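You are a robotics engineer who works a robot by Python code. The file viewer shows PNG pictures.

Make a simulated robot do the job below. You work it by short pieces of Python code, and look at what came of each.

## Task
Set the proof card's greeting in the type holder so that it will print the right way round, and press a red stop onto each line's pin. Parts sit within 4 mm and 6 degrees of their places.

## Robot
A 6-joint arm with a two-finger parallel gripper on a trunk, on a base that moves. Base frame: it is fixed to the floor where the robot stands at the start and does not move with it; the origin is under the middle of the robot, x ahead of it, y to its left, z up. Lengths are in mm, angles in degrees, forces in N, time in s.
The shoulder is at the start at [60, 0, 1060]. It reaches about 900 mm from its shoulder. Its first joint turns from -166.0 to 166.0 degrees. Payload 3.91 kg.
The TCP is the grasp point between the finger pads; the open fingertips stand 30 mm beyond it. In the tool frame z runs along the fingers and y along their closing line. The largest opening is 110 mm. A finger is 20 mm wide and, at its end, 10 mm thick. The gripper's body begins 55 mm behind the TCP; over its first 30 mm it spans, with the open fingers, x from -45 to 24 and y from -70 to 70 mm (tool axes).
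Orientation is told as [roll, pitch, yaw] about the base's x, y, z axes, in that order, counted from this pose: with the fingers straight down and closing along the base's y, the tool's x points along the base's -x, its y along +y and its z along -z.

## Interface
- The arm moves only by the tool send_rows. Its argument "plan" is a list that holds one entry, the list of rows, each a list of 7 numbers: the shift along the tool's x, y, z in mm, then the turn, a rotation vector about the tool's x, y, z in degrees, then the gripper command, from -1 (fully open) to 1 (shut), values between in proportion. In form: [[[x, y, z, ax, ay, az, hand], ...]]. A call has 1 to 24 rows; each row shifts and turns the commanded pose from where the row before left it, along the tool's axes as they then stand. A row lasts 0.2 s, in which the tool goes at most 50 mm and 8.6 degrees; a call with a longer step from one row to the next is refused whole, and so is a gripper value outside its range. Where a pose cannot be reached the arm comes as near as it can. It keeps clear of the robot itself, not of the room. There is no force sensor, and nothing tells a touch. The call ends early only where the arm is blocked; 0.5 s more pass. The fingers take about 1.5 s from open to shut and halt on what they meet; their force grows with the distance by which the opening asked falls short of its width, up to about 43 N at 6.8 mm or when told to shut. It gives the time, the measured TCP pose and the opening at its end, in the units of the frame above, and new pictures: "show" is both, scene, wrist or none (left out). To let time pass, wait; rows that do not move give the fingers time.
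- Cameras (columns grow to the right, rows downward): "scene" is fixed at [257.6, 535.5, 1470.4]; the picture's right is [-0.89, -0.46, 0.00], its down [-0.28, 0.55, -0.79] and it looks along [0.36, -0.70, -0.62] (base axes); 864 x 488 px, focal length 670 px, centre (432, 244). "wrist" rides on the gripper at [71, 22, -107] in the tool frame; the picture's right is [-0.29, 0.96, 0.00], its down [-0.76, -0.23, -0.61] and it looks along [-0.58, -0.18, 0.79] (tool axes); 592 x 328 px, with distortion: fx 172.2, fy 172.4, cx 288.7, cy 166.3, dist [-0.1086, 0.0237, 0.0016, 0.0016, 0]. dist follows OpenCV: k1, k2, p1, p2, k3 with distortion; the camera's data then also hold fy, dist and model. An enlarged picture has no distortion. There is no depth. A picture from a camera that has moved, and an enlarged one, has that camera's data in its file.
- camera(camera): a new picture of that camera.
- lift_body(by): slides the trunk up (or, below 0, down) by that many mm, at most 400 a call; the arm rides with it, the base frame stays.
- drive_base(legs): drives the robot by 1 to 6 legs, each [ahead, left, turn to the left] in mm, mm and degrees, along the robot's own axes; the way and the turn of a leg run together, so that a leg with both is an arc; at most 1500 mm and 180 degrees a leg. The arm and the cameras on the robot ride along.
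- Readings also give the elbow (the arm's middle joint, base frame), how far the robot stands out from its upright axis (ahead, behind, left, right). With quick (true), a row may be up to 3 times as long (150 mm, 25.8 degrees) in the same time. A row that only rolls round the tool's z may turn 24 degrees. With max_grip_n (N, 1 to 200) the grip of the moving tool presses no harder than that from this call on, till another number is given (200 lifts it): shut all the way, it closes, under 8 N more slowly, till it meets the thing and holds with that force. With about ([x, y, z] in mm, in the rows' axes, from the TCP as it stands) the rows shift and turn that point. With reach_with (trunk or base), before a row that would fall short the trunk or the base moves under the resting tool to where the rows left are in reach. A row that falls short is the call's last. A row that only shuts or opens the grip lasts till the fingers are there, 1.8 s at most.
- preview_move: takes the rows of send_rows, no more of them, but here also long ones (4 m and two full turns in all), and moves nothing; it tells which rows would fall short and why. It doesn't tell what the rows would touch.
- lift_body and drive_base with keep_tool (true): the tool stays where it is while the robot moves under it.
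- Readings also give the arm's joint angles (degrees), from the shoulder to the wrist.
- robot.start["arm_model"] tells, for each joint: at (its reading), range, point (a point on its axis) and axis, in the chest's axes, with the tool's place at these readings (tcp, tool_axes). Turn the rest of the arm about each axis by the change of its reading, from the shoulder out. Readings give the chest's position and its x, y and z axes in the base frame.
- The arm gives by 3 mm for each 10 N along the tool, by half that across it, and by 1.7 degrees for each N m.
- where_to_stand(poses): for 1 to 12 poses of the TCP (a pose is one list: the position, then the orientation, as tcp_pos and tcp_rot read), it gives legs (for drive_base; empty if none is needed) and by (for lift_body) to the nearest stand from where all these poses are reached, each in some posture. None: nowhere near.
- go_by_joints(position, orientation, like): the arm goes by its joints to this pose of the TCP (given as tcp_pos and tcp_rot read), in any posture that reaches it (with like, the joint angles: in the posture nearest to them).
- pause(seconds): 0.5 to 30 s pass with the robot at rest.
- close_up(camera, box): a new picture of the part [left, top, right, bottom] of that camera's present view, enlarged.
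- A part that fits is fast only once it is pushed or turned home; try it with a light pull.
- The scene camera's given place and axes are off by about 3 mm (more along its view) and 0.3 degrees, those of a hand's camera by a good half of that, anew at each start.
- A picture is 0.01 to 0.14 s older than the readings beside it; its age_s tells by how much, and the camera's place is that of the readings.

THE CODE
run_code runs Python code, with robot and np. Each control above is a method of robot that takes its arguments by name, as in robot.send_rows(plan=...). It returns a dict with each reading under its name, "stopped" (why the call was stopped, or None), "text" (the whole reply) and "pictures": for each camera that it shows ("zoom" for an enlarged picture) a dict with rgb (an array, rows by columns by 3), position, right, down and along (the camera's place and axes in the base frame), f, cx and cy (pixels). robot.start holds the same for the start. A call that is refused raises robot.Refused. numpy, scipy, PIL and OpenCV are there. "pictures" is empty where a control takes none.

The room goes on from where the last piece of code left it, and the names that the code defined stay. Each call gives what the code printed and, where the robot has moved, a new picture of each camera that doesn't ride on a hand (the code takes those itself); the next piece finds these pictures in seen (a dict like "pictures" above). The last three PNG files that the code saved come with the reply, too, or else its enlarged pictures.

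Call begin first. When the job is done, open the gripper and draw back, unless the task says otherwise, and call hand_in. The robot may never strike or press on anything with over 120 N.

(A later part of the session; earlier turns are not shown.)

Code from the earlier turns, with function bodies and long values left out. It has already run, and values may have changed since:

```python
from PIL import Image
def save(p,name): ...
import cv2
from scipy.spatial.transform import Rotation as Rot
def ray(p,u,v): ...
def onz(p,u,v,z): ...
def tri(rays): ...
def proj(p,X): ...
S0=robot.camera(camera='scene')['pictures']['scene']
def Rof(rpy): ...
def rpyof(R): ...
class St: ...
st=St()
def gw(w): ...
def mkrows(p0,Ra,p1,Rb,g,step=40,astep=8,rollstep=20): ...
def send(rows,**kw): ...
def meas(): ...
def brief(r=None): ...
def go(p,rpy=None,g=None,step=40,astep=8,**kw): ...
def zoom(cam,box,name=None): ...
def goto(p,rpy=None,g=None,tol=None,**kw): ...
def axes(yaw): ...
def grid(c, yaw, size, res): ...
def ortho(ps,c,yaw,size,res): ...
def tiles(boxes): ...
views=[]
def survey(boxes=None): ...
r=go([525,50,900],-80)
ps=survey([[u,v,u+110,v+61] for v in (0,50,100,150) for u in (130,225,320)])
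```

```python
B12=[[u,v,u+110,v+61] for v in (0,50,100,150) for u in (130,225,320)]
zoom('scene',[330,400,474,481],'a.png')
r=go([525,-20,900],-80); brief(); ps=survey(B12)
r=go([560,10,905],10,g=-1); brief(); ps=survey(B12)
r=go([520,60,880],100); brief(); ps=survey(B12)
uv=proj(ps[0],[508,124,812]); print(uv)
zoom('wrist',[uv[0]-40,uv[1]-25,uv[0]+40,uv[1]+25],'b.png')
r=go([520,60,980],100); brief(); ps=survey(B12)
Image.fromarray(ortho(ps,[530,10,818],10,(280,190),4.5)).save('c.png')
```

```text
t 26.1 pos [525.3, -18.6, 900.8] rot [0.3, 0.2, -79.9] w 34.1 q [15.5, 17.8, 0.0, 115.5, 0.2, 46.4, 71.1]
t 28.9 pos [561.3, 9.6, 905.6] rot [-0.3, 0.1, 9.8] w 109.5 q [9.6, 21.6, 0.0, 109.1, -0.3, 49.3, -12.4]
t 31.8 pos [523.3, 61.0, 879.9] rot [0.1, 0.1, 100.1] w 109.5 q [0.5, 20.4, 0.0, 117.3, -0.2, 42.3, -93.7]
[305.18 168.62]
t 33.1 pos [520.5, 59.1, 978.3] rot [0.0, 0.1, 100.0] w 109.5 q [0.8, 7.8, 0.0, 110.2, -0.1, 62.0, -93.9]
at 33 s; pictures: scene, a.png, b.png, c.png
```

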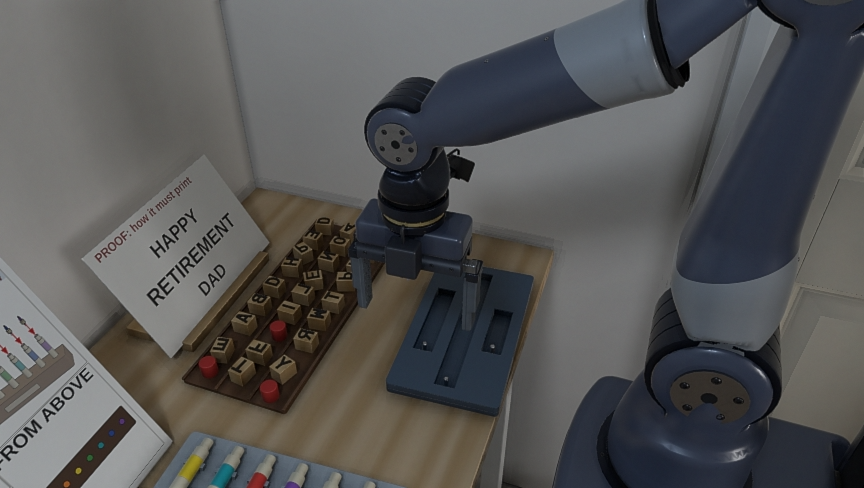

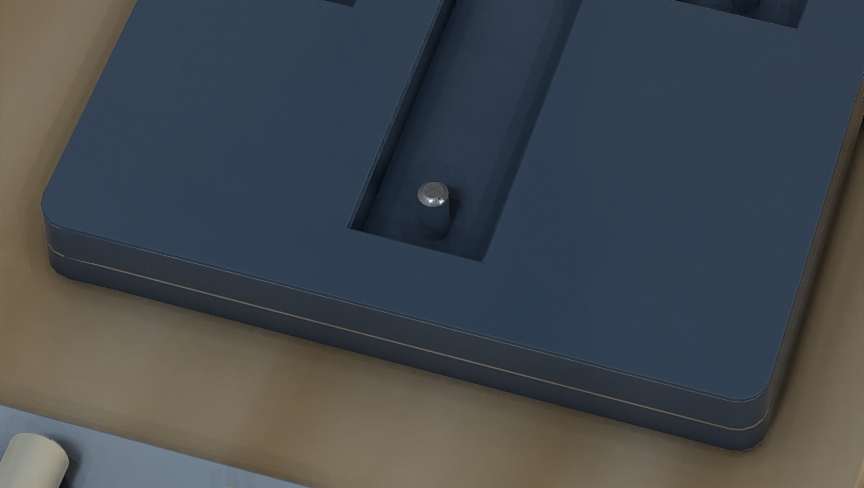

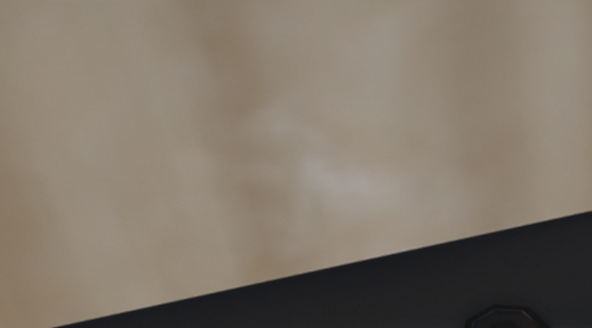

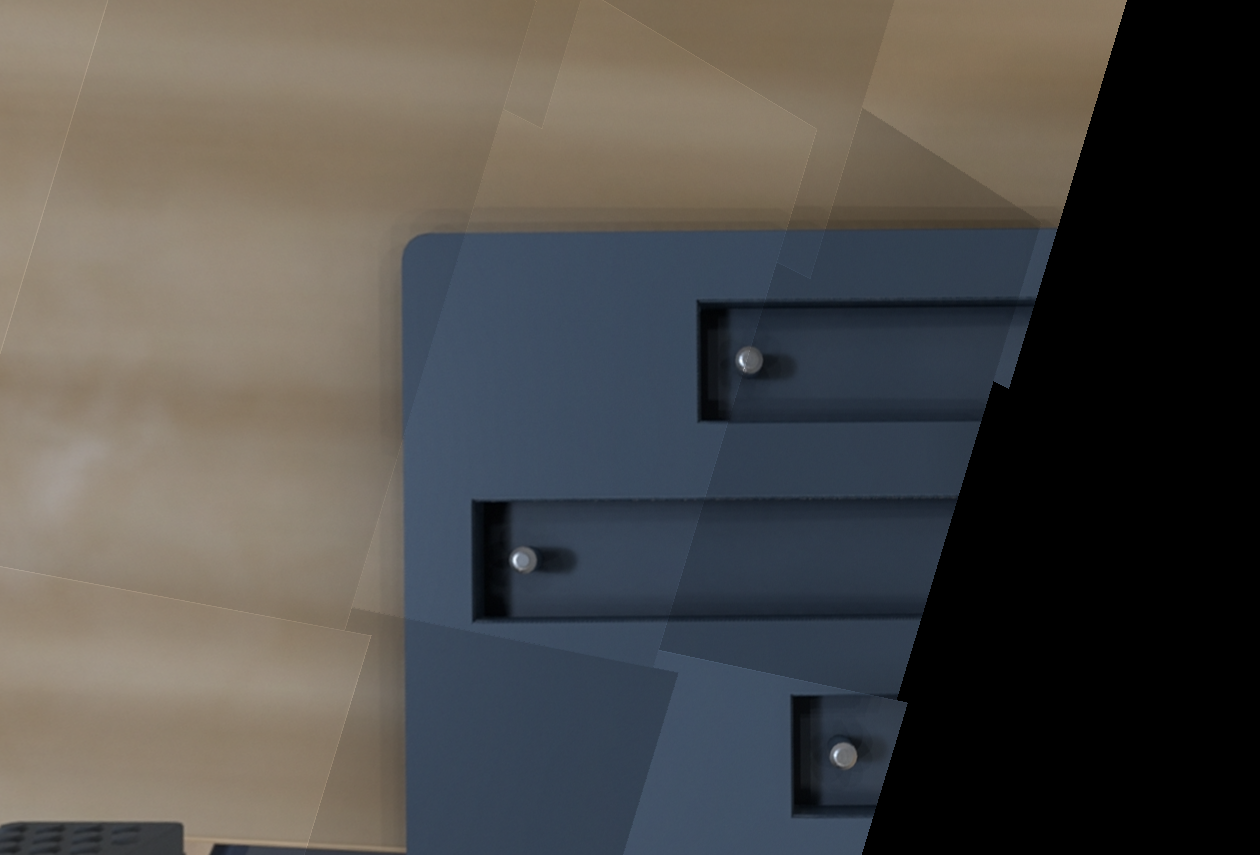

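```python
print(len(views))
ims=[]
for v in views[4:]:
    print(v['p'],rpyof(v['R']))
    ims.append(ortho(v['ps'],[530,-20,818],10,(420,260),1.5))
while len(ims)<6: ims.append(ims[0]*0)
Image.fromarray(np.vstack([np.hstack(ims[0:2]),np.hstack(ims[2:4]),np.hstack(ims[4:6])])).save('a.png')
zoom('scene',[330,220,600,440],'b.png');
print(st.last['text'])
```

```text
9
[527.3  50.1 901. ] [  0.1  -0.1 -80.2]
[525.3 -18.6 900.8] [  0.3   0.2 -79.9]
[561.3   9.6 905.6] [-0.3  0.1  9.8]
[523.3  61.  879.9] [  0.1   0.1 100.1]
[520.5  59.1 978.3] [  0.    0.1 100. ]
clock: 33.1
tcp_pos: [520.5, 59.1, 978.3]
tcp_rot: [0.0, 0.1, 100.0]
gripper_width: 109.5
joint angles: [0.8, 7.8, 0.0, 110.2, -0.1, 62.0, -93.9]
elbow: [239.6, 28.2, 1367.6]
joints allow a turn about the tool's z of: [260.0, -70.0]
trunk travel left (down, up): [-440.0, 150.0]
robot x, y, heading: [158.3, 25.6, 6.5]
stands out: [433.0, 296.0, 296.0, 296.0]
chest position: [162.3, 20.5, 1001.7]
chest axes: [[0.9929, 0.1189, -0.0003], [-0.1189, 0.9929, -0.0004], [0.0002, 0.0005, 1.0]]
at 33 s; pictures: a.png, b.png
```

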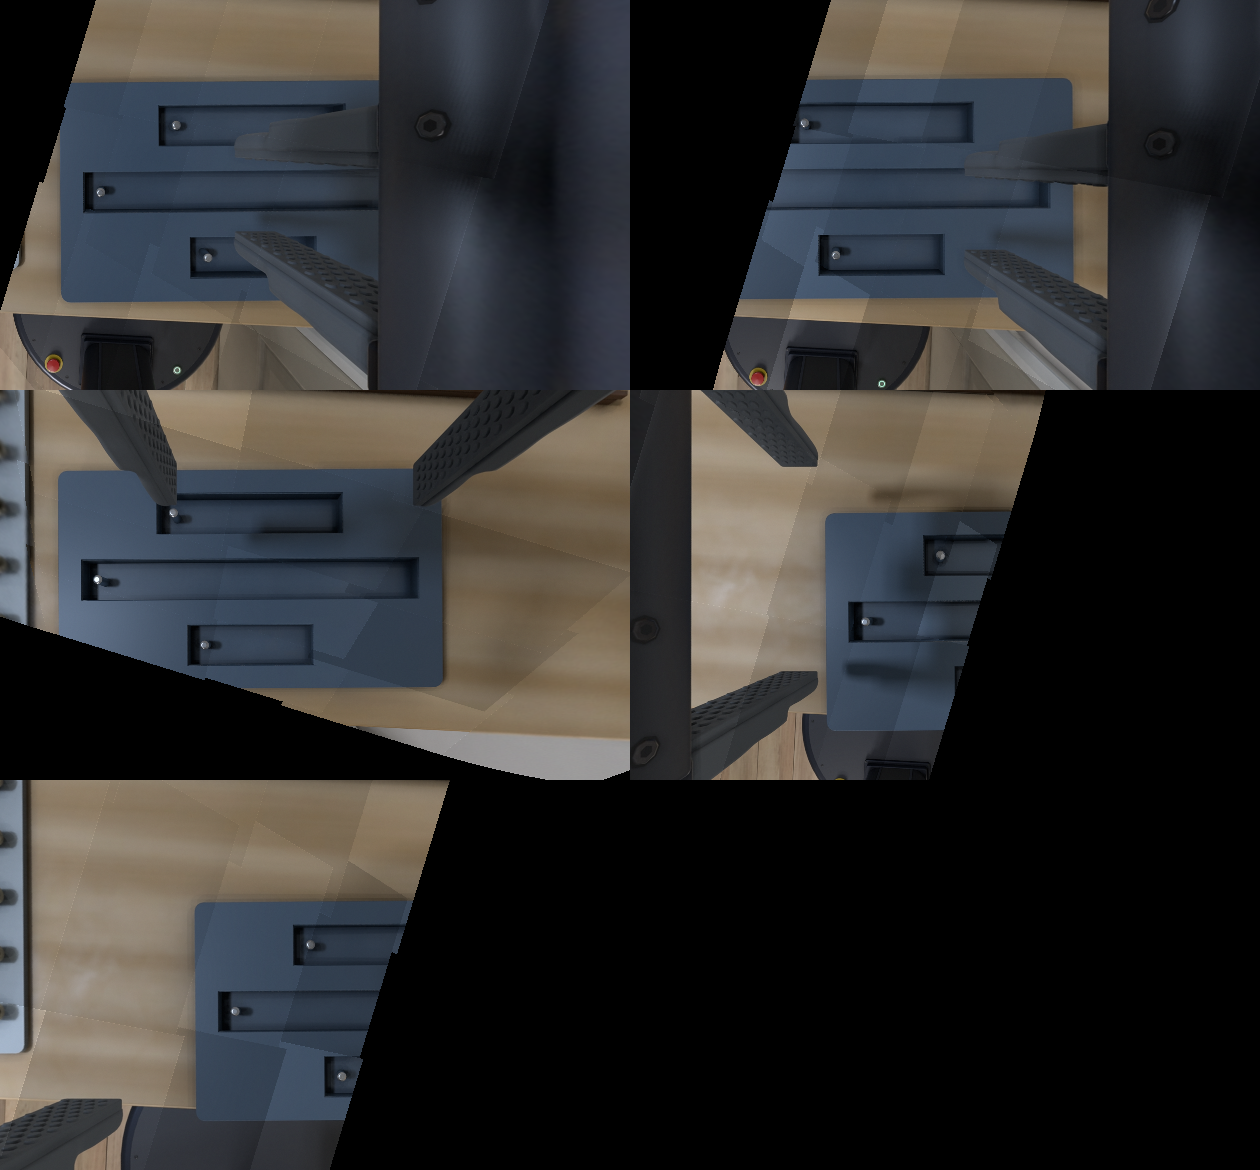

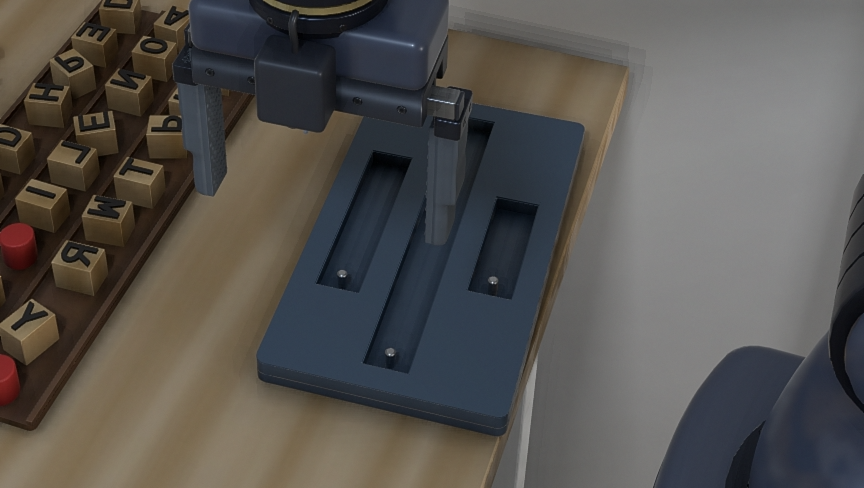

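```python
from scipy.optimize import least_squares
from scipy.ndimage import gaussian_filter1d, map_coordinates
# holder frame: b = across (ahead), a = along (left); centre of plate
HM=dict(A=127.5,B=72.5,P=43.8,w=27.0,L=[124.,224.,84.],z=818.)
def hedges(M):
    E=[] # (id, axis, value, lo, hi, outward sign towards the top face)
    for i,bc in enumerate((M['P'],0,-M['P'])):
        L=M['L'][i]/2;w=M['w']/2
        E+= [('b',bc+w,-L,L,+1),('b',bc-w,-L,L,-1),('a',L,bc-w,bc+w,+1),('a',-L,bc-w,bc+w,-1)]
    E+=[('b',M['B'],-M['A']+6,M['A']-6,-1),('b',-M['B'],-M['A']+6,M['A']-6,1),('a',M['A'],-M['B']+6,M['B']-6,-1),('a',-M['A'],-M['B']+6,M['B']-6,1)]
    return E
def h2w(H,b,a,z):
    n,t=axes(H[2]); b=np.asarray(b,float);a=np.asarray(a,float)
    return np.array([H[0],H[1],0])+b[...,None]*n+a[...,None]*t+np.array([0,0,z])
def w2h(H,X):
    n,t=axes(H[2]); d=np.asarray(X)-np.array([H[0],H[1],0]); return d@n,d@t
def samp(p,X):
    uv=proj(p,X).astype(np.float32); h,w=p['rgb'].shape[:2]
    ok=(uv[...,0]>2)&(uv[...,0]<w-3)&(uv[...,1]>2)&(uv[...,1]<h-3)
    sh=uv.shape[:-1]; uv2=uv.reshape(sh[0],-1,2)
    im=cv2.remap(p['rgb'].astype(np.float32),uv2[...,0].copy(),uv2[...,1].copy(),cv2.INTER_LINEAR).reshape(*sh,3)
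    return im,ok
def hpoints(ps,H,M,rng=3.0,z=None):
    out=[]; s=np.arange(rng+1.5,-rng-0.01,-0.1); al=np.linspace(-1.5,1.5,9); z=M['z'] if z is None else z
    for k,(ax,val,lo,hi,sg) in enumerate(hedges(M)):
        c=np.arange(lo+4,hi-3.9,4.0)
        C=c[:,None,None]+al[None,None,:]+0*s[None,:,None]; V=val+sg*s[None,:,None]+0*C
        X=h2w(H,V,C,z) if ax=='b' else h2w(H,C,V,z)
        for p in ps:
            if 'dist' in p: continue
            im,ok=samp(p,X); good=ok.all((1,2)); pr=im.mean(2)
            for i in np.where(good)[0]:
                q=pr[i]; top=q[:12].mean(0)
                if not(top[2]>1.33*top[0] and top[2]>35): continue
                if np.abs(q[:12]-top).max()>0.06*top.max(): continue
                lq=np.log(q+5); d=np.linalg.norm(gaussian_filter1d(lq,2.0,axis=0,order=1),axis=1)
                pk=[j for j in range(12,len(s)-3) if d[j]>d[j-1] and d[j]>=d[j+1] and d[j]>max(0.025,0.35*d.max())]
                if not pk: continue
                j=pk[0]; o=0.5*(d[j-1]-d[j+1])/(d[j-1]-2*d[j]+d[j+1]); vv=val+sg*(s[j]-0.1*o)
                Xe=h2w(H,vv,c[i],z) if ax=='b' else h2w(H,c[i],vv,z)
                dd=Xe-p['position']; cam=np.linalg.solve(np.array([p['right'],p['down'],p['along']]),np.eye(3))
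                Mx=np.array([p['right'],p['down'],p['along']]); v3=Mx@dd
                out.append((k,v3[0]/v3[2],v3[1]/v3[2]))
    return np.array(out)
def guessH(v,H0):
    return H0
H1=np.array([*(np.array([530,10,0])+axes(10)[0]*(-2)+axes(10)[1]*13)[:2],10.3])
H2=np.array([*(np.array([530,10,0])+axes(10)[0]*(-29.5)+axes(10)[1]*(-77))[:2],10.3])
def campose(p): 
    Rm=np.array([p['right'],p['down'],p['along']]).T; U,_,Vt=np.linalg.svd(Rm); return np.array(p['position'],float),U@Vt
for vi in (0,3,4,5,6,7,8):
    v=views[vi]; H=H1 if vi<7 else H2
    pts=hpoints(v['ps'],H,HM,3.5); v['pts']=pts
    o,Rc=campose(v['ps'][0]); d=np.c_[pts[:,1:],np.ones(len(pts))]@Rc.T; X=o+d*((818-o[2])/d[:,2])[:,None]; b,a=w2h(H,X)
    E=hedges(HM); res=np.array([(b[i] if E[int(k)][0]=='b' else a[i])-E[int(k)][1] for i,k in enumerate(pts[:,0])])
    print(vi,len(pts),[ (k,round(float(np.median(res[pts[:,0]==k])),1)) for k in range(16) if (pts[:,0]==k).sum()>2])
    print('   cam in tool',v['R'].T@(o-v['p']))
```

```text
0 381 [(0, 1.8), (1, 1.1), (2, 1.4), (3, 1.6), (4, 1.2), (5, 1.3), (7, 0.3), (8, 1.4), (11, 1.3), (12, 1.8), (13, 1.3), (14, 1.0), (15, 0.7)]
   cam in tool [  69.72   21.71 -106.3 ]
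3 282 [(0, 0.9), (1, 0.1), (3, 1.3), (4, 0.9), (5, 0.4), (7, 1.1), (9, 0.4), (11, 1.1), (12, 0.9), (13, 0.6), (15, 1.3)]
   cam in tool [  71.4    21.72 -106.54]
4 349 [(0, -0.7), (1, -0.8), (2, -0.8), (4, -0.8), (5, -0.6), (6, -0.0), (8, -0.7), (9, -1.4), (10, -1.3), (12, 0.0), (13, -1.4), (14, -0.3)]
   cam in tool [  70.57   20.63 -106.99]
5 367 [(0, 1.5), (1, 0.8), (3, -0.3), (4, 0.8), (5, 1.0), (7, -0.8), (8, 0.8), (9, 0.3), (10, -0.0), (11, -0.2), (12, 1.5), (13, 0.5), (15, -0.3)]
   cam in tool [  71.24   22.43 -107.04]
6 456 [(0, 1.2), (1, 0.5), (2, 0.9), (3, 0.5), (4, 1.2), (5, 0.5), (6, 1.3), (7, -0.1), (8, 0.4), (9, 0.4), (10, 0.3), (11, 0.9), (12, 1.1), (13, 0.5), (14, 0.9), (15, 0.1)]
   cam in tool [  70.91   21.2  -106.49]
7 201 [(0, 0.7), (1, 0.6), (2, -0.5), (4, 0.5), (5, 0.3), (6, -0.3), (12, 0.5), (13, 0.1), (14, -0.7)]
   cam in tool [  72.12   23.46 -106.23]
8 251 [(0, 0.4), (1, 0.5), (2, -0.3), (4, 0.5), (5, 0.4), (6, 0.0), (8, 0.6), (9, 0.1), (10, -1.1), (12, 1.1), (13, 0.0), (14, -0.3)]
   cam in tool [  72.     20.58 -106.67]
at 33 s; pictures: none, as the robot has not moved
```

```python
VI=(0,3,4,5,6,7,8)
def edge_res(pts,o,Rc,H,M):
    d=np.c_[pts[:,1:],np.ones(len(pts))]@Rc.T; X=o+d*((M['z']-o[2])/d[:,2])[:,None]; b,a=w2h(H,X)
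    E=hedges(M); k=pts[:,0].astype(int); isb=np.array([e[0]=='b' for e in E])[k]; val=np.array([e[1] for e in E])[k]
    return np.where(isb,b,a)-val
def unpack(x):
    M=dict(A=x[0],B=x[1],P=x[2],w=x[3],L=list(x[4:7]),z=x[7]); return M,x[8:11],x[11:14],x[14:17],x[17:20],x[20:].reshape(-1,6)
def vcam(v,dt,dr,e):
    o,Rc=campose(v['ps'][0]); Rt=v['R']
    return o+Rt@dt+e[:3], Rot.from_rotvec(e[3:],degrees=True).as_matrix()@Rot.from_rotvec(Rt@dr,degrees=True).as_matrix()@Rc
def fun(x):
    M,Ha,Hb,dt,dr,es=unpack(x); out=[dt/2,dr/0.25]
    for vi,e in zip(VI,es):
        v=views[vi]; o,Rc=vcam(v,dt,dr,e); r=edge_res(v['pts'],o,Rc,Ha if vi<7 else Hb,M)/0.5
        out+=[np.sign(r)*np.sqrt(np.log1p((r/0.6)**2))*0.6,e[:3]/0.8,e[3:]/0.12]
    return np.concatenate(out)
x0=np.r_[127.5,72.5,43.8,27,124,224,84,818,H1,H2,np.zeros(6),np.zeros(6*len(VI))]
sol=least_squares(fun,x0); M,Ha,Hb,dt,dr,es=unpack(sol.x)
sd=np.sqrt(np.diag(np.linalg.inv(sol.jac.T@sol.jac)))
print(M,Ha,Hb,dt,dr);print(sd[:20]);print(es)
cmd={0:[600,0,930],3:[535,-30,900],4:[525,50,900],5:[525,-20,900],6:[560,10,905],7:[520,60,880],8:[520,60,980]}
for vi,e in zip(VI,es):
    v=views[vi]; o,Rc=vcam(v,dt,dr,e); r=edge_res(v['pts'],o,Rc,Ha if vi<7 else Hb,M)
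    print(vi,'mad',np.median(np.abs(r)).round(2),'cam-cmd',o-cmd[vi],'in tool',v['R'].T@(o-cmd[vi]),'read-cmd',v['p']-cmd[vi])
r=robot.camera(camera='wrist'); print({k:v for k,v in r.items() if k!='pictures'}, r['pictures']['wrist']['position'], views[8]['ps'][0]['position'], views[8]['ps'][3]['position'])
```

```text
{'A': np.float64(126.35524171990586), 'B': np.float64(72.05609413719935), 'P': np.float64(43.47046142672012), 'w': np.float64(27.042209227868263), 'L': [np.float64(122.97049919848754), np.float64(222.79066245317728), np.float64(82.85904413511412)], 'z': np.float64(820.3679293564855)} [525.84  22.94  10.55] [515.46 -71.03  10.64] [ 0.3  -0.15 -0.01] [ 0.03 -0.03 -0.11]
[0.89 0.51 0.31 0.2  0.88 1.58 0.61 2.46 0.47 0.46 0.23 0.93 1.19 0.25 0.66 0.54 2.   0.07 0.07 0.23]
[[-0.44 -0.35 -0.16  0.02  0.11 -0.03]
 [-0.04  0.26  0.79  0.04  0.09  0.01]
 [ 0.67  0.16 -0.63 -0.04  0.04 -0.04]
 [-0.39 -0.09 -0.19 -0.06  0.1   0.05]
 [ 0.19  0.02  0.08  0.02  0.04  0.04]
 [-0.07  0.02  0.96  0.02 -0.02 -0.03]
 [ 0.07 -0.02 -0.85 -0.01  0.04  0.03]]
0 mad 0.1 cam-cmd [-73.42  10.97 106.95] in tool [  71.6    19.58 -106.95] read-cmd [-0.9 -1.8  0.8]
3 mad 0.07 cam-cmd [ -6.84 -73.81 106.9 ] in tool [  71.54   19.24 -106.94] read-cmd [ 2.3  0.3 -0.4]
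4 mad 0.12 cam-cmd [ 10.87  73.73 107.28] in tool [  70.61   23.45 -107.36] read-cmd [2.3 0.1 1. ]
5 mad 0.13 cam-cmd [  8.81  75.18 108.02] in tool [  72.85   22.42 -107.65] read-cmd [0.3 1.4 0.8]
6 mad 0.13 cam-cmd [-72.18   8.82 107.19] in tool [  69.81   20.42 -107.18] read-cmd [ 1.3 -0.4  0.6]
7 mad 0.06 cam-cmd [ -6.87 -74.15 107.27] in tool [  71.99   19.96 -107.11] read-cmd [ 3.3  1.  -0.1]
8 mad 0.08 cam-cmd [ -7.03 -75.49 104.26] in tool [  73.3    20.03 -104.13] read-cmd [ 0.5 -0.9 -1.7]
{'stopped': None, 'text': 'taken', 'taken': ''} [ 512.7  -15.2 1085.1] [ 512.7  -15.2 1085.1] [ 512.7  -15.2 1085.1]
at 33 s; pictures: none, as the robot has not moved
```

```python
HM=dict(A=126.5,B=72.1,P=43.52,w=27.05,L=[123.05,223.05,83.05],z=820.1); H=np.array([515.46,-71.03,10.6])
# camera mount
Rs=[v['R'].T@campose(v['ps'][0])[1] for v in views]; Rtc=Rot.from_rotvec(dr,degrees=True).as_matrix()@Rot.from_matrix(np.array(Rs)).mean().as_matrix()
ttc=np.mean([v['R'].T@(campose(v['ps'][0])[0]-v['p']) for v in views],0)+dt
print(ttc,Rtc.T)
placed=[]  # (b,a) centres of things standing in the holder
def setcam(ps,o,Rc):
    out=[]
    for p in ps:
        q=dict(p); q['position']=o; q['right'],q['down'],q['along']=Rc.T; out.append(q)
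    return out
def toolcam(ps): return setcam(ps,ttc,Rtc)
def hidden(o,X):
    bo,ao=w2h(H,o); b,a=w2h(H,X); hid=np.zeros(len(X),bool)
    for (pb,pa) in placed:
        for hz in (0,4,8,12,15):
            f=hz/(o[2]-HM['z']); hid|=(np.abs(b+(bo-b)*f-pb)<12.5+3.5)&(np.abs(a+(ao-a)*f-pa)<10+4)
    return hid
def fitcam(ps,o0,Rc0,rngs=(4.0,1.5),verbose=True):
    e=np.zeros(6)
    def cam(e): return o0+e[:3],Rot.from_rotvec(e[3:],degrees=True).as_matrix()@Rc0
    for rng in rngs:
        o,Rc=cam(e); pts=hpoints(setcam(ps,o,Rc),H,HM,rng)
        if len(pts)<20: raise RuntimeError('holder not found')
        d=np.c_[pts[:,1:],np.ones(len(pts))]@Rc.T; X=o+d*((HM['z']-o[2])/d[:,2])[:,None]
        pts=pts[~hidden(o,X)]
        def f(e,c):
            r=edge_res(pts,*cam(e),H,HM)/0.5
            return np.r_[np.sign(r)*np.sqrt(np.log1p((r/c)**2))*c,e[:3]/[2,2,1.0],e[3:]/[0.1,0.1,0.3]]
        e=least_squares(f,e,args=(2.0,)).x; s=least_squares(f,e,args=(0.5,)); e=s.x
    r=edge_res(pts,*cam(e),H,HM); sd=np.sqrt(np.diag(np.linalg.inv(s.jac.T@s.jac)))
    ks=[int(k) for k in range(16) if ((pts[:,0]==k)&(np.abs(r)<0.4)).sum()>2]
    info=dict(n=len(pts),inl=float((np.abs(r)<0.4).mean()),e=e,sd=sd,ks=ks)
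    if verbose: print('   fit n',len(pts),'inl %.2f'%info['inl'],'corr',e,'edges',ks)
    return (*cam(e),info)
B9=[[u,v,u+120,v+66] for v in (0,55,110) for u in (130,235,340)]
def shots(boxes=B9):
    w=robot.camera(camera='wrist')['pictures']['wrist']; return [w]+tiles(boxes)
def locate(ps=None,verbose=True):
    ps=ps or shots(); o0,Rc0=campose(ps[0]); o,Rc,info=fitcam(ps,o0,Rc0,verbose=verbose)
    Rt=Rc@Rtc.T; pt=o-Rt@ttc
    return dict(ps=setcam(ps,o,Rc),p=pt,R=Rt,info=info)
def show(L):
    b,a=w2h(H,L['p']); print('   tool b %.2f a %.2f z %.2f'%(b,a,L['p'][2]),'rpy',rpyof(L['R']))
def rel(d,dyaw=0,**kw):
    return go(st.p+np.array(d,float),rpyof(st.R)+[0,0,dyaw],**kw)
n_,t_=axes(H[2])
go([520,-60,950],10); go(h2w(H,0,-30,880),-79.4,g=gw(34)); brief()
L=locate(); show(L)
for d in ([0,0,-5],n_*0.5,n_*0.5,n_*1,-n_*0.5,-n_*0.5,-n_*1,t_*1,-t_*1,[0,0,-10],[0,0,15]):
    rel(d); L=locate(verbose=False); print('cmd',np.array(w2h(H,st.p)),st.p[2],'read',np.array(w2h(H,meas()[0])),meas()[0][2],end=''); show(L)
```

```text
[  71.54   21.56 -106.68] [[-0.29  0.96 -0.  ]
 [-0.76 -0.23 -0.61]
 [-0.58 -0.18  0.79]]
t 38.7 pos [521.5, -100.6, 879.4] rot [-0.2, -0.2, -79.7] w 33.3 q [29.9, 23.3, 0.0, 113.1, -0.2, 43.5, 56.8]
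   fit n 348 inl 0.92 corr [ 0.03  1.74  1.36 -0.07  0.11  0.09] edges [0, 1, 3, 4, 5, 8, 9, 10, 11, 12, 13]
   tool b 0.37 a -30.25 z 880.00 rpy [ -0.12  -0.3  -79.63]
cmd [  0. -30.] 875.0 read [  0.34 -31.57] 874.5   tool b 0.96 a -30.21 z 875.34 rpy [ -0.07  -0.28 -79.51]
cmd [  0.5 -30. ] 875.0 read [  0.34 -31.57] 874.5   tool b 0.97 a -30.16 z 875.36 rpy [ -0.07  -0.28 -79.48]
cmd [  1. -30.] 875.0 read [  1.94 -30.65] 873.4   tool b 2.29 a -29.87 z 875.07 rpy [ -0.15  -0.26 -79.46]
cmd [  2. -30.] 875.0 read [  3.42 -30.32] 875.1   tool b 3.53 a -29.48 z 875.85 rpy [ -0.1   -0.31 -79.46]
cmd [  1.5 -30. ] 875.0 read [  3.42 -30.32] 875.1   tool b 3.57 a -29.46 z 875.79 rpy [ -0.11  -0.31 -79.46]
cmd [  1. -30.] 875.0 read [  3.   -31.46] 875.8   tool b 2.51 a -29.83 z 876.25 rpy [ -0.17  -0.4  -79.43]
cmd [  0. -30.] 875.0 read [  0.09 -30.2 ] 875.4   tool b 1.77 a -30.06 z 875.98 rpy [ -0.21  -0.38 -79.46]
cmd [  0. -29.] 875.0 read [  1.63 -29.57] 875.0   tool b 1.66 a -29.17 z 875.69 rpy [ -0.13  -0.32 -79.47]
cmd [  0. -30.] 875.0 read [  1.63 -29.57] 875.0   tool b 1.69 a -29.13 z 875.70 rpy [ -0.13  -0.32 -79.46]
cmd [  0. -30.] 865.0 read [  2.07 -30.47] 864.3   tool b 2.66 a -30.55 z 864.94 rpy [ -0.17  -0.29 -79.45]
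cmd [  0. -30.] 880.0 read [  2.48 -30.45] 878.7   tool b 2.52 a -29.49 z 879.75 rpy [ -0.12  -0.26 -79.47]
at 44 s; pictures: scene, 286_zoom.png, 287_zoom.png, 288_zoom.png
```

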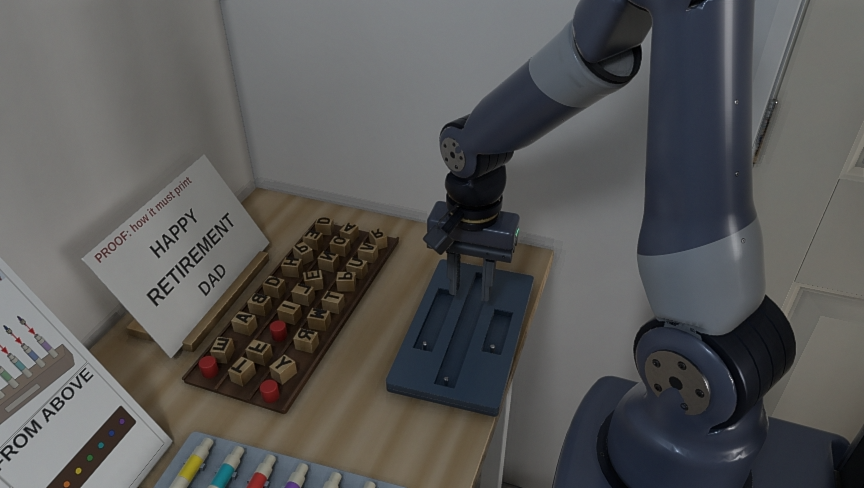

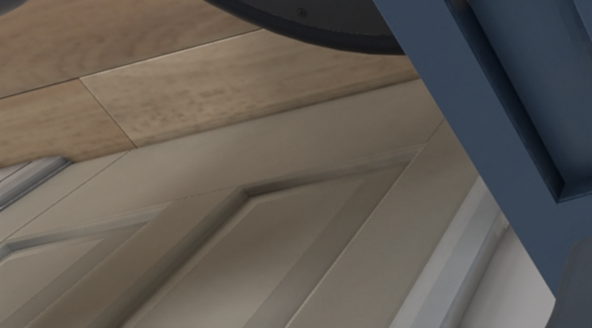

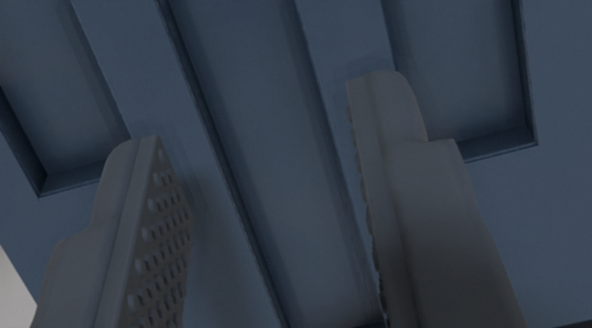

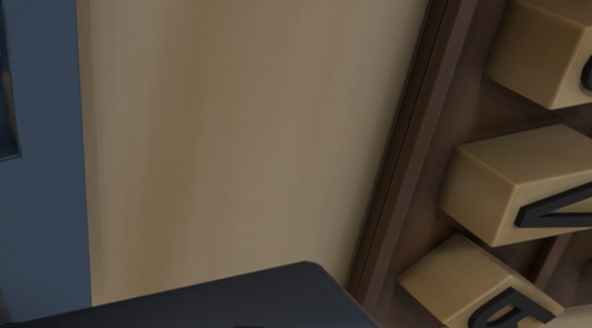

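```python
def px2w(c,u,v,z=826,res=4.5,W=1260,Hh=855,yaw=7):
    n,t=axes(yaw); return np.array([c[0],c[1],z])-(u-(W-1)/2)/res*t-(v-(Hh-1)/2)/res*n
c1=(735,50);c2=(755,-100)
raw={'E1':(c1,362,177,-78),'A1':(c1,598,174,0),'B':(c1,778,173,0),'D1':(c1,961,174,180),'T1':(c1,257,378,84),'F':(c1,420,390,180),'I':(c1,781,389,0),'L':(c1,961,390,0),
'E2':(c1,1105,388,212),'Y':(c1,351,594,-107),'R1':(c1,596,606,1.5),'M':(c1,787,595,186),'T2':(c1,960,607,0),'P1':(c1,1171,599,198),
'H':(c2,496,197,10),'P2':(c2,659,194,150),'E3':(c2,817,187,0),'D2':(c2,996,188,192),'N':(c2,638,401,0),'O':(c2,817,401,0),'A2':(c2,983,396,85.5),'U':(c2,638,617,0),'V':(c2,818,617,0),'R2':(c2,988,622,138)}
BL={k:np.array([*px2w(c,u,v)[:2],th+7]) for k,(c,u,v,th) in raw.items()}
ZT=826.
def best_tile(ps,X):
    best=None
    for p in ps:
        uv=proj(p,X); h,w=p['rgb'].shape[:2]
        if (uv[...,0]>2).all() and (uv[...,0]<w-3).all() and (uv[...,1]>2).all() and (uv[...,1]<h-3).all():
            if best is None or p['f']>best['f']: best=p
    return best
def rect_pts(ps,B,z,dims=(25,20),rng=2.5):
    # edge points of a block's top face: strongest fall of brightness going outward
    n,t=axes(B[2]); c=np.array([B[0],B[1],z]); s=np.arange(-rng,rng+0.01,0.1); out=[]
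    for k,(u,v,hu,hv) in enumerate(((n,t,dims[0]/2,dims[1]/2),(-n,t,dims[0]/2,dims[1]/2),(t,n,dims[1]/2,dims[0]/2),(-t,n,dims[1]/2,dims[0]/2))):
        for cc in np.linspace(-hv+3,hv-3,7):
            X=c+(hu+s)[:,None,None]*u+(cc+np.linspace(-1,1,7))[None,:,None]*v
            p=best_tile(ps,X)
            if p is None: continue
            im,ok=samp(p,X); q=im.mean(1); lum=np.log(q[:,:2].mean(1)+5); d=-gaussian_filter1d(lum,1.5,order=1)
            wood=(q[:,0]>1.25*q[:,2])&(q[:,0]>60)
            d=d*np.r_[np.zeros(4),wood[:-4]]
            j=int(np.argmax(d[5:-2]))+5
            if d[j]<0.02 or d[j-1]<=0: continue
            o=0.5*(d[j-1]-d[j+1])/min(-1e-6,d[j-1]-2*d[j]+d[j+1]); o=np.clip(o,-1,1)
            out.append((k,*(c+(hu+s[j]+0.1*o)*u+cc*v)[:2]))
    return np.array(out)
def rect_fit(ps,B,z,dims=(25,20),free=False,rngs=(2.5,1.2)):
    B=np.array(B,float); dm=np.array(dims,float)
    for rng in rngs:
        P=rect_pts(ps,B,z,dm,rng); k=P[:,0].astype(int)
        def r_(x):
            n,t=axes(x[2]); d=P[:,1:]-x[:2]; U=np.array([n[:2],-n[:2],t[:2],-t[:2]])[k]
            return (d*U).sum(1)-np.array([x[3],x[3],x[4],x[4]])[k]/2
        def f(x,c):
            r=r_(x); return np.r_[np.sign(r)*np.sqrt(np.log1p((r/c)**2))*c,(x[3:]-dims)*(0.2 if free else 3),(x[:3]-B)*0.01]
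        x=least_squares(f,np.r_[B,dm],args=(1.0,)).x; x=least_squares(f,x,args=(0.25,)).x; B=x[:3];dm=x[3:]
    r=r_(x); return B,dm,[int(((k==i)&(np.abs(r)<0.35)).sum()) for i in range(4)]
for k in BL:
    s=k.ljust(3)
    for vi in (1,2):
        if (raw[k][0]==c1)==(vi==1) or k in('B','I','L','E2','M','T2','P1'):
            B,dm,cnt=rect_fit(views[vi]['ps'],BL[k],ZT,free=True); s+=f' | v{vi} {B} {dm} {cnt}'
    print(s)
```

```text
E1  | v1 [782.99 116.18 -70.98] [26.41 20.21] [7, 7, 7, 7]
A1  | v1 [789.55  63.72   6.67] [26.12 20.8 ] [7, 7, 7, 7]
B   | v1 [794.41  23.66   9.04] [26.12 20.27] [7, 7, 6, 7] | v2 [793.21  23.56   9.11] [25.94 19.93] [7, 7, 7, 7]
D1  | v1 [799.25 -16.11 186.05] [26.06 20.35] [7, 7, 7, 6]
T1  | v1 [735.77 133.62  89.7 ] [25.99 20.05] [7, 7, 7, 7]
F   | v1 [737.11  96.92 186.13] [26.16 21.53] [7, 7, 6, 7]
I   | v1 [746.83  17.77   5.02] [26.29 20.2 ] [7, 7, 6, 7] | v2 [745.87  17.9    4.9 ] [26.01 19.81] [7, 6, 7, 7]
L   | v1 [751.7 -22.1   7.3] [26.17 20.24] [7, 7, 7, 7] | v2 [750.69 -21.77   6.92] [25.95 19.97] [7, 7, 7, 7]
E2  | v1 [756.28 -53.96 220.6 ] [26.51 20.3 ] [7, 7, 7, 7] | v2 [755.32 -53.57 220.76] [25.92 20.37] [7, 7, 7, 7]
Y   | v1 [ 690.64  107.27 -100.92] [26.06 20.56] [7, 7, 7, 7]
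R1  | v1 [693.6   52.04   8.96] [27.05 20.96] [7, 7, 7, 7]
M   | v1 [701.57  10.17 193.32] [26.71 20.16] [7, 7, 7, 7] | v2 [701.06  10.43 193.15] [25.87 19.86] [7, 7, 7, 7]
T2  | v1 [703.47 -27.98   8.38] [26.83 20.15] [7, 6, 7, 7] | v2 [703.08 -27.45   8.52] [25.97 19.79] [7, 7, 7, 7]
P1  | v1 [711.82 -74.17 206.28] [26.92 20.16] [7, 6, 7, 7] | v2 [711.06 -74.28 206.52] [26.02 21.05] [7, 7, 6, 7]
H   | v2 [801.79 -64.51  17.92] [26.02 20.26] [7, 7, 7, 7]
P2  | v2 [807.08 -99.86 157.66] [26.   19.97] [7, 7, 7, 7]
E3  | v2 [ 812.64 -134.94    7.11] [25.91 20.14] [7, 7, 5, 7]
D2  | v2 [ 817.43 -174.56  199.55] [25.91 20.18] [7, 7, 7, 7]
N   | v2 [ 760.39 -101.14    6.09] [26.01 20.31] [7, 7, 7, 7]
O   | v2 [ 765.31 -140.79    7.98] [26.16 20.16] [7, 7, 6, 7]
A2  | v2 [ 771.18 -176.86   90.58] [26.07 20.16] [7, 7, 7, 7]
U   | v2 [ 712.81 -106.89    6.99] [26.04 20.39] [7, 7, 7, 7]
V   | v2 [ 717.28 -146.7     9.11] [26.83 20.07] [7, 6, 7, 7]
R2  | v2 [ 721.56 -184.33  145.05] [26.01 20.18] [7, 7, 7, 6]
at 44 s; pictures: none, as the robot has not moved
```

```python
for k in list(BL):
    vi=1 if raw[k][0]==c1 else 2
    BL[k]=rect_fit(views[vi]['ps'],BL[k],ZT,dims=(26,20))[0]
STOP={'S2':px2w(c1,614,410)[:2],'S3':px2w(c1,187,604)[:2]}
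print(STOP, onz(S0,207,362,826),onz(S0,278,326,826),onz(S0,268,386,826))
def poly(c,yaw,h1,h2):
    n,t=axes(yaw); c=np.array([c[0],c[1],0]); return np.array([(c+a*h1*n+b*h2*t)[:2] for a,b in ((1,1),(-1,1),(-1,-1),(1,-1))])
def pdist(P,Q):
    def dens(P): return np.vstack([np.linspace(P[i],P[(i+1)%len(P)],40) for i in range(len(P))])
    a=min(-cv2.pointPolygonTest(Q.astype(np.float32),(float(x),float(y)),True) for x,y in dens(P))
    return a
def clear(k,w,off=0,gone=()):
    B=BL[k]; n,t=axes(B[2]); out=[]
    for sg in (1,-1):
        F=poly(np.r_[B[:2],0]+sg*(w/2+5)*n+off*t,B[2],5,10)
        for j,C in BL.items():
            if j!=k and j not in gone and np.linalg.norm(C[:2]-B[:2])<70: out.append((round(pdist(F,poly(C,C[2],13,10)),1),j))
        for j,C in STOP.items():
            out.append((round(-cv2.pointPolygonTest(F.astype(np.float32),(float(C[0]),float(C[1])),True)-10.5,1),j))
    return sorted(out)[:2]
for k in BL: print(k,BL[k],clear(k,33))
def zoomat(X,half=50,name=None,L=None):
    w=robot.camera(camera='wrist')['pictures']['wrist']; uv=proj(w,X)
    u=np.clip(uv[0],half,592-half); v=np.clip(uv[1],half*0.554,328-half*0.554)
    return zoom('wrist',[u-half,v-half*0.554,u+half,v+half*0.554],name)
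L=locate(); show(L)
z1=zoomat(h2w(H,-43.5,30,818),45); z2=zoomat(h2w(H,43.5,50,818),45)
o,Rc=campose(L['ps'][0])
Image.fromarray(ortho(setcam([z1],o,Rc),h2w(H,-43.52,25,HM['z']),H[2],(50,36),20)).save('a.png')
Image.fromarray(ortho(setcam([z2],o,Rc),h2w(H,43.52,45,HM['z']),H[2],(50,36),20)).save('b.png')
print('cam',w2h(H,o),o[2])
```

```text
{'S2': array([738.33,  53.88]), 'S3': array([683.98, 142.81])} [776.29 150.45 826.  ] [735.47  57.37 826.  ] [682.74 146.37 826.  ]
E1 [782.98 116.18 -70.95] [(15.1, 'A1'), (19.1, 'T1')]
A1 [789.58  63.46   7.07] [(15.0, 'S2'), (20.1, 'B')]
B [794.41  23.66   8.98] [(7.8, 'I'), (19.6, 'D1')]
D1 [799.25 -16.12 186.03] [(8.2, 'L'), (16.8, 'E2')]
T1 [735.77 133.62  89.7 ] [(-1.5, 'F'), (22.8, 'Y')]
F [737.04  97.61 185.81] [(9.1, 'Y'), (11.4, 'E1')]
I [746.83  17.77   5.  ] [(4.9, 'M'), (7.8, 'B')]
L [751.7  -22.09   7.29] [(8.2, 'D1'), (8.7, 'T2')]
E2 [756.28 -53.97 220.61] [(1.7, 'L'), (8.0, 'P1')]
Y [ 690.63  107.28 -101.03] [(-2.7, 'S3'), (16.9, 'R1')]
R1 [693.76  52.12   6.33] [(7.5, 'S2'), (21.1, 'M')]
M [701.77  10.22 193.21] [(4.9, 'I'), (16.5, 'T2')]
T2 [703.75 -27.94   8.12] [(8.7, 'L'), (18.7, 'M')]
P1 [711.5  -74.32 206.64] [(5.9, 'U'), (7.6, 'E2')]
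H [801.79 -64.51  17.86] [(8.2, 'E2'), (10.6, 'N')]
P2 [807.08 -99.86 157.66] [(4.7, 'H'), (5.3, 'E3')]
E3 [ 812.64 -134.95    7.03] [(8.0, 'O'), (15.4, 'P2')]
D2 [ 817.43 -174.56  199.55] [(8.0, 'A2'), (16.4, 'E3')]
N [ 760.39 -101.14    6.11] [(3.9, 'P2'), (8.3, 'U')]
O [ 765.31 -140.8     7.93] [(8.0, 'E3'), (8.4, 'V')]
A2 [ 771.18 -176.86   90.58] [(-1.0, 'O'), (20.4, 'E3')]
U [ 712.81 -106.9     6.98] [(8.3, 'N'), (13.5, 'P1')]
V [ 717.58 -146.65    9.02] [(8.4, 'O'), (16.8, 'R2')]
R2 [ 721.55 -184.33  145.01] [(2.5, 'V'), (12.4, 'A2')]
   fit n 354 inl 0.92 corr [-0.58  1.04  0.36 -0.12  0.08  0.1 ] edges [0, 1, 2, 3, 4, 5, 8, 9, 10, 11, 12, 13]
   tool b 2.52 a -29.48 z 879.75 rpy [ -0.12  -0.26 -79.47]
cam (np.float64(24.394274925544067), np.float64(42.50546138029677)) 986.063545862589
at 44 s; pictures: a.png, b.png
```

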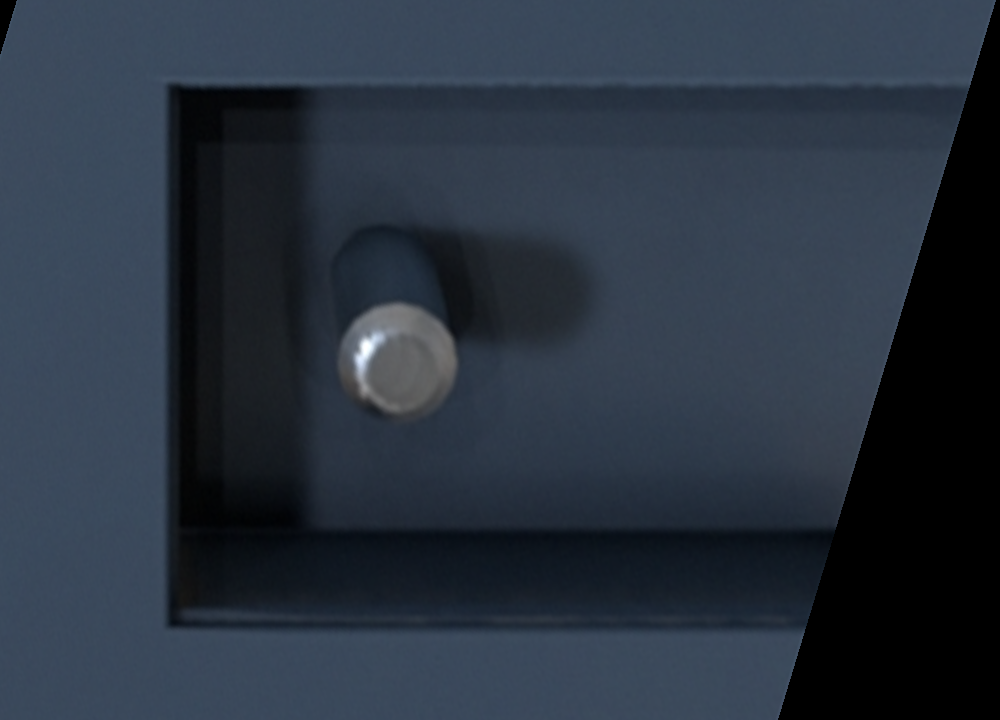

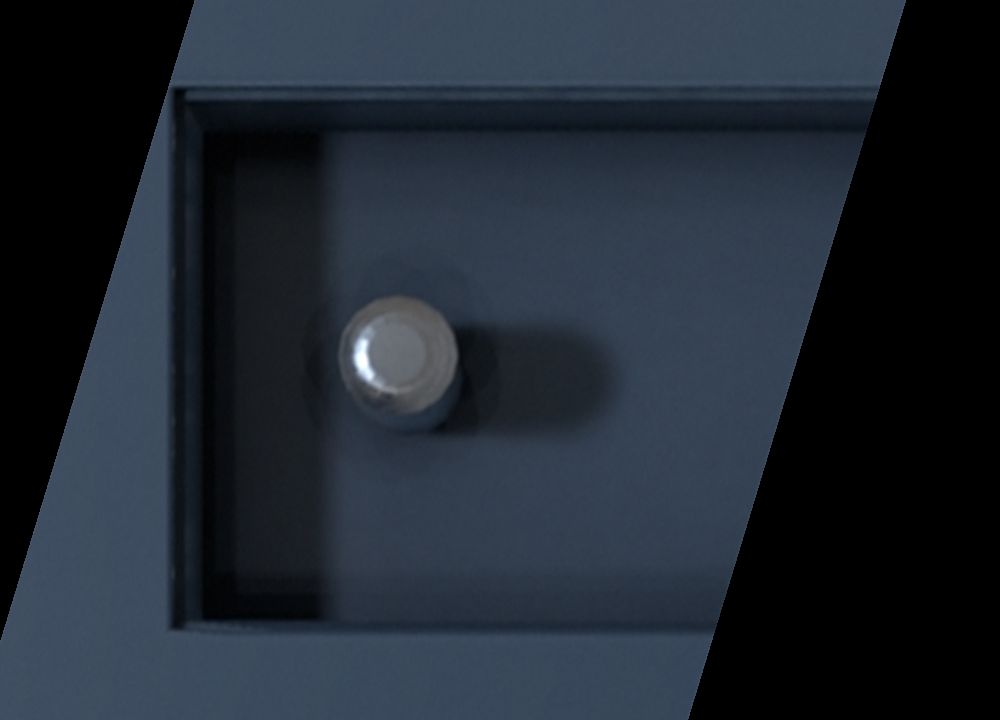

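```python
n7,t7=axes(7)
o,d=ray(S0,172,358); cb=o+d*(803-o[2])/d[2]; o,d=ray(S0,82,258); ct=o+d*((cb-o)@t7)/(d@t7); print('card bottom n',cb@n7,'top n,z',ct@n7,ct[2])
st.yaw=rpyof(st.R)[2]
def mv(p,yaw=None,g=None,step=40,**kw):
    # move with an unwrapped yaw, fingers straight down; re-bases on the readings
    p=np.array(p,float); p0,Ra=meas()
    y0=rpyof(Ra)[2]; y0=y0+360*round((st.yaw-y0)/360)
    yaw=st.yaw if yaw is None else yaw
    if g is not None: st.g=g
    n=max(1,int(np.ceil(np.linalg.norm(p-st.p)/step)),int(np.ceil(abs(yaw-st.yaw)/8.2)))
    rows=[];pa=st.p.copy();Ra=st.R.copy()
    for i in range(1,n+1):
        pb=st.p+(p-st.p)*i/n; Rb=Rof([0,0,st.yaw+(yaw-st.yaw)*i/n])
        rows.append([*map(float,Ra.T@(pb-pa)),*map(float,Rot.from_matrix(Ra.T@Rb).as_rotvec(degrees=True)),st.g]); pa,Ra=pb,Rb
    r=send(rows,**kw); st.p=p;st.R=Rb;st.yaw=yaw; return r
def rebase():
    st.p=meas()[0]
def grip(w=None,**kw):
    st.g=1.0 if w is None else gw(w); return send([[0,0,0,0,0,0,st.g]],**kw)
BC=[[215,100,345,172],[215,140,345,212]]
def lookblock(k,name=None):
    ps=shots(BC); o,Rc=campose(ps[0]); pt,Rt=meas()
    Rc2=Rot.from_rotvec(Rt@dr,degrees=True).as_matrix()@Rc; Rt=Rc2@Rtc.T
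    o=o.copy(); o[2]=0.5*(o[2]+pt[2]-ttc[2]); pt=o-Rt@ttc; ps=setcam(ps,o,Rc2)
    B,dm,cnt=rect_fit(ps,BL[k],ZT,dims=(26,20),rngs=(3.5,1.5))
    if name:
        im=ortho(ps,[B[0],B[1],ZT],B[2],(90,70),8).copy()
        cv2.rectangle(im,(360-80,280-104),(360+80,280+104),(0,255,0),1); Image.fromarray(im).save(name)
    return B,cnt,pt,Rt
def wrap(a): return (a+180)%360-180
mv(st.p+[0,0,25]); B=BL['H']; psi=B[2]-90
mv([B[0],B[1],905],psi,g=gw(34)); mv([B[0],B[1],866],step=20); brief()
B,cnt,pt,Rt=lookblock('H','a.png'); print(B,cnt,pt,rpyof(Rt),'in tool',Rt.T@(np.r_[B[:2],ZT]-pt))
```

```text
card bottom n 853.294857393685 top n,z 944.0747211212292 948.7864547294889
t 48.3 pos [803.4, -64.4, 866.4] rot [0.3, 0.3, -72.1] w 33.3 q [15.9, 56.9, 0.0, 54.9, 0.3, 68.1, 62.9]
[802.57 -66.24  18.33] [1, 7, 7, 7] [804.18 -66.22 867.15] [  0.08   0.19 -72.05] in tool [ 0.35 -1.59 41.15]
at 48 s; pictures: scene, a.png
```

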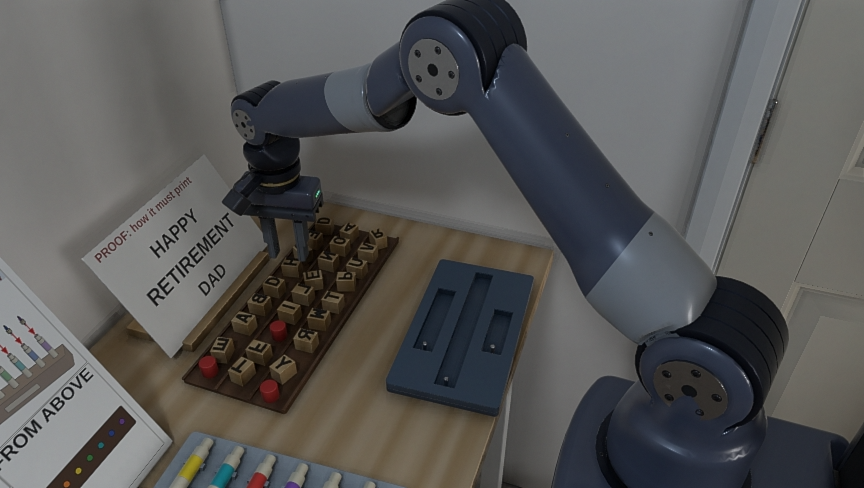

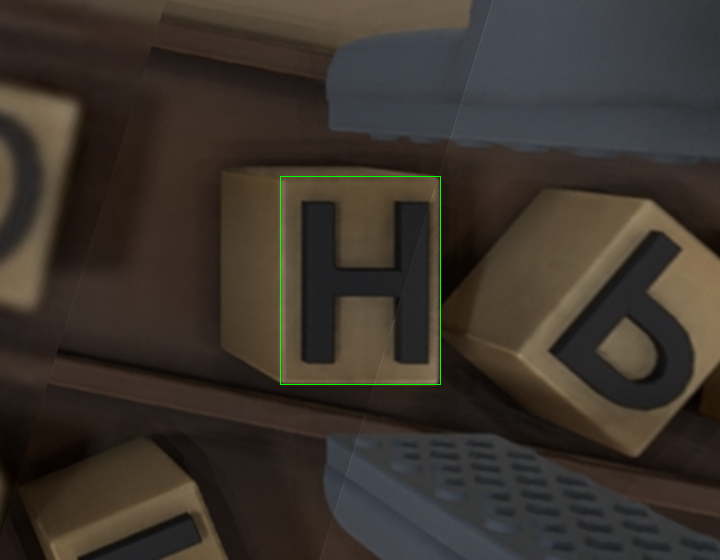

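```python
def center_on(k,psi,tol=0.7,off=(0,0),name=None):
    for it in range(5):
        B,cnt,pt,Rt=lookblock(k,name); e=Rt.T@(np.r_[B[:2],ZT]-pt); ex=e[:2]-np.array(off)
        dyaw=(B[2]-rpyof(Rt)[2]+45)%90-45
        print('   block in tool',e,'dyaw %.2f'%dyaw,cnt)
        if sum(c>=4 for c in cnt)<3: raise RuntimeError('bad block fit')
        if np.abs(ex).max()<tol and abs(dyaw)<1.5: break
        d=Rt@np.r_[ex,0]; d[2]=0; mv(st.p+d,st.yaw+(dyaw if abs(dyaw)>1 else 0))
    return e
e=center_on('H',psi)
mv(st.p+[0,0,-(e[2]-21.5)],step=10); brief()
ps=shots(BC); save(ps[2],'a.png')
grip(None,max_grip_n=15); brief()
mv(st.p+[0,0,55],step=20); brief()
ps=shots(BC); save(ps[1],'b.png'); save(ps[2],'c.png')
```

```text
block in tool [ 0.35 -1.59 41.15] dyaw 0.39 [1, 7, 7, 7]
   block in tool [ 0.45  0.29 41.51] dyaw 0.32 [1, 7, 7, 7]
t 49.8 pos [802.9, -65.2, 845.4] rot [0.2, 0.4, -72.1] w 33.3 q [16.0, 58.3, 0.0, 56.3, 0.3, 65.3, 62.9]
t 50.9 pos [802.5, -65.0, 845.9] rot [0.0, -0.2, -72.0] w 25.5 q [15.8, 58.2, 0.0, 56.4, -0.1, 65.2, 63.2]
t 51.9 pos [802.1, -65.0, 901.0] rot [0.0, -0.2, -72.0] w 25.3 q [15.8, 53.9, 0.0, 54.4, -0.1, 71.5, 63.2]
at 52 s; pictures: scene, a.png, b.png, c.png
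```

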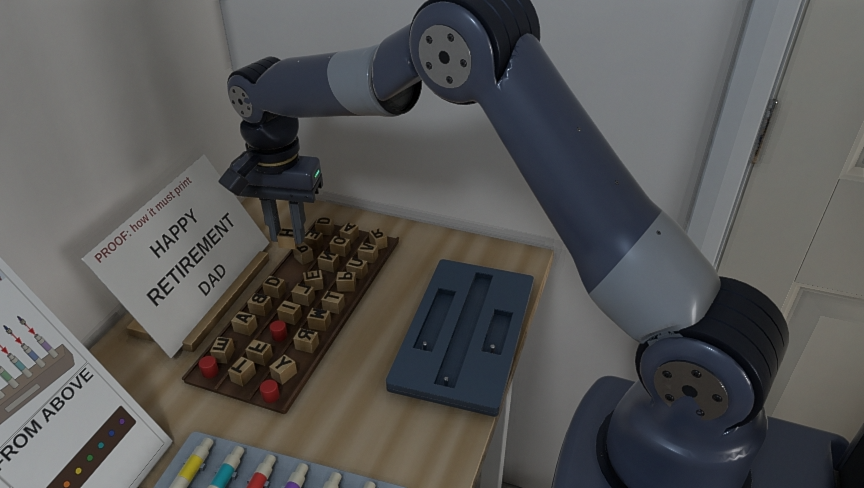

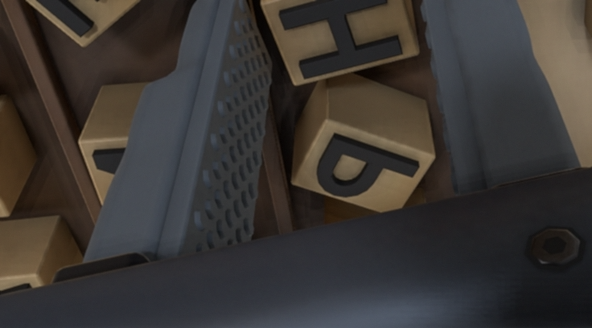

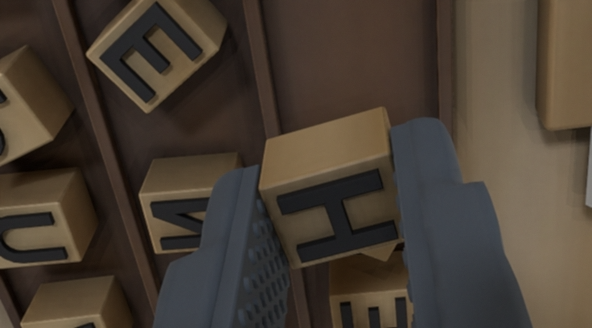

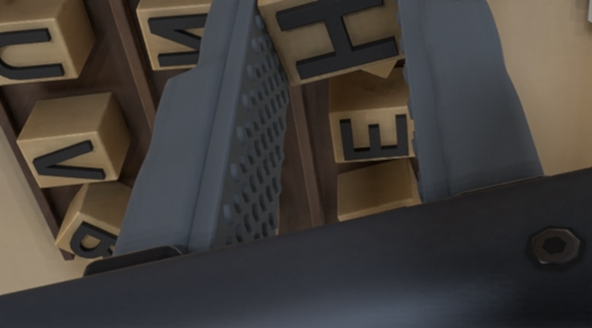

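```python
PB={0:HM['P'],1:0,2:-HM['P']}
def slot_a(line,i): return -HM['L'][line]/2+0.2+10+20*i
mv(h2w(H,PB[0],slot_a(0,0)+2.5,900),H[2]-90); mv(h2w(H,PB[0],slot_a(0,0)+2.5,872),step=15); brief()
BH=[245,108,335,162]
def toolview(ps,c,u,v,size,res):
    W=int(size[0]*res);Hh=int(size[1]*res)
    uu,vv=np.meshgrid((np.arange(W)-(W-1)/2)/res,(np.arange(Hh)-(Hh-1)/2)/res)
    X=np.array(c,float)+uu[...,None]*np.array(u,float)+vv[...,None]*np.array(v,float); p=toolcam(ps)[0]
    uv=proj(p,X).astype(np.float32); return cv2.remap(p['rgb'],uv[...,0],uv[...,1],cv2.INTER_CUBIC)
zh=zoom('wrist',BH,'a.png')
a=toolview([zh],[10,0,32],[0,1,0],[0,0,1],(44,44),14); b=toolview([zh],[0,0,21],[0,1,0],[-1,0,0],(44,44),14)
Image.fromarray(np.hstack([a,b])).save('b.png')
L=locate(); show(L)
```

```text
t 54.7 pos [570.4, -111.6, 871.6] rot [0.1, 0.1, -79.1] w 25.3 q [28.6, 29.8, 0.0, 104.4, 0.1, 45.8, 57.3]
   fit n 283 inl 0.99 corr [ 0.17  1.26  0.09 -0.03  0.08  0.1 ] edges [0, 1, 4, 5, 8, 9, 10, 11, 12, 13]
   tool b 45.75 a -49.22 z 872.78 rpy [ -0.05   0.04 -79.2 ]
at 55 s; pictures: scene, a.png, b.png
```

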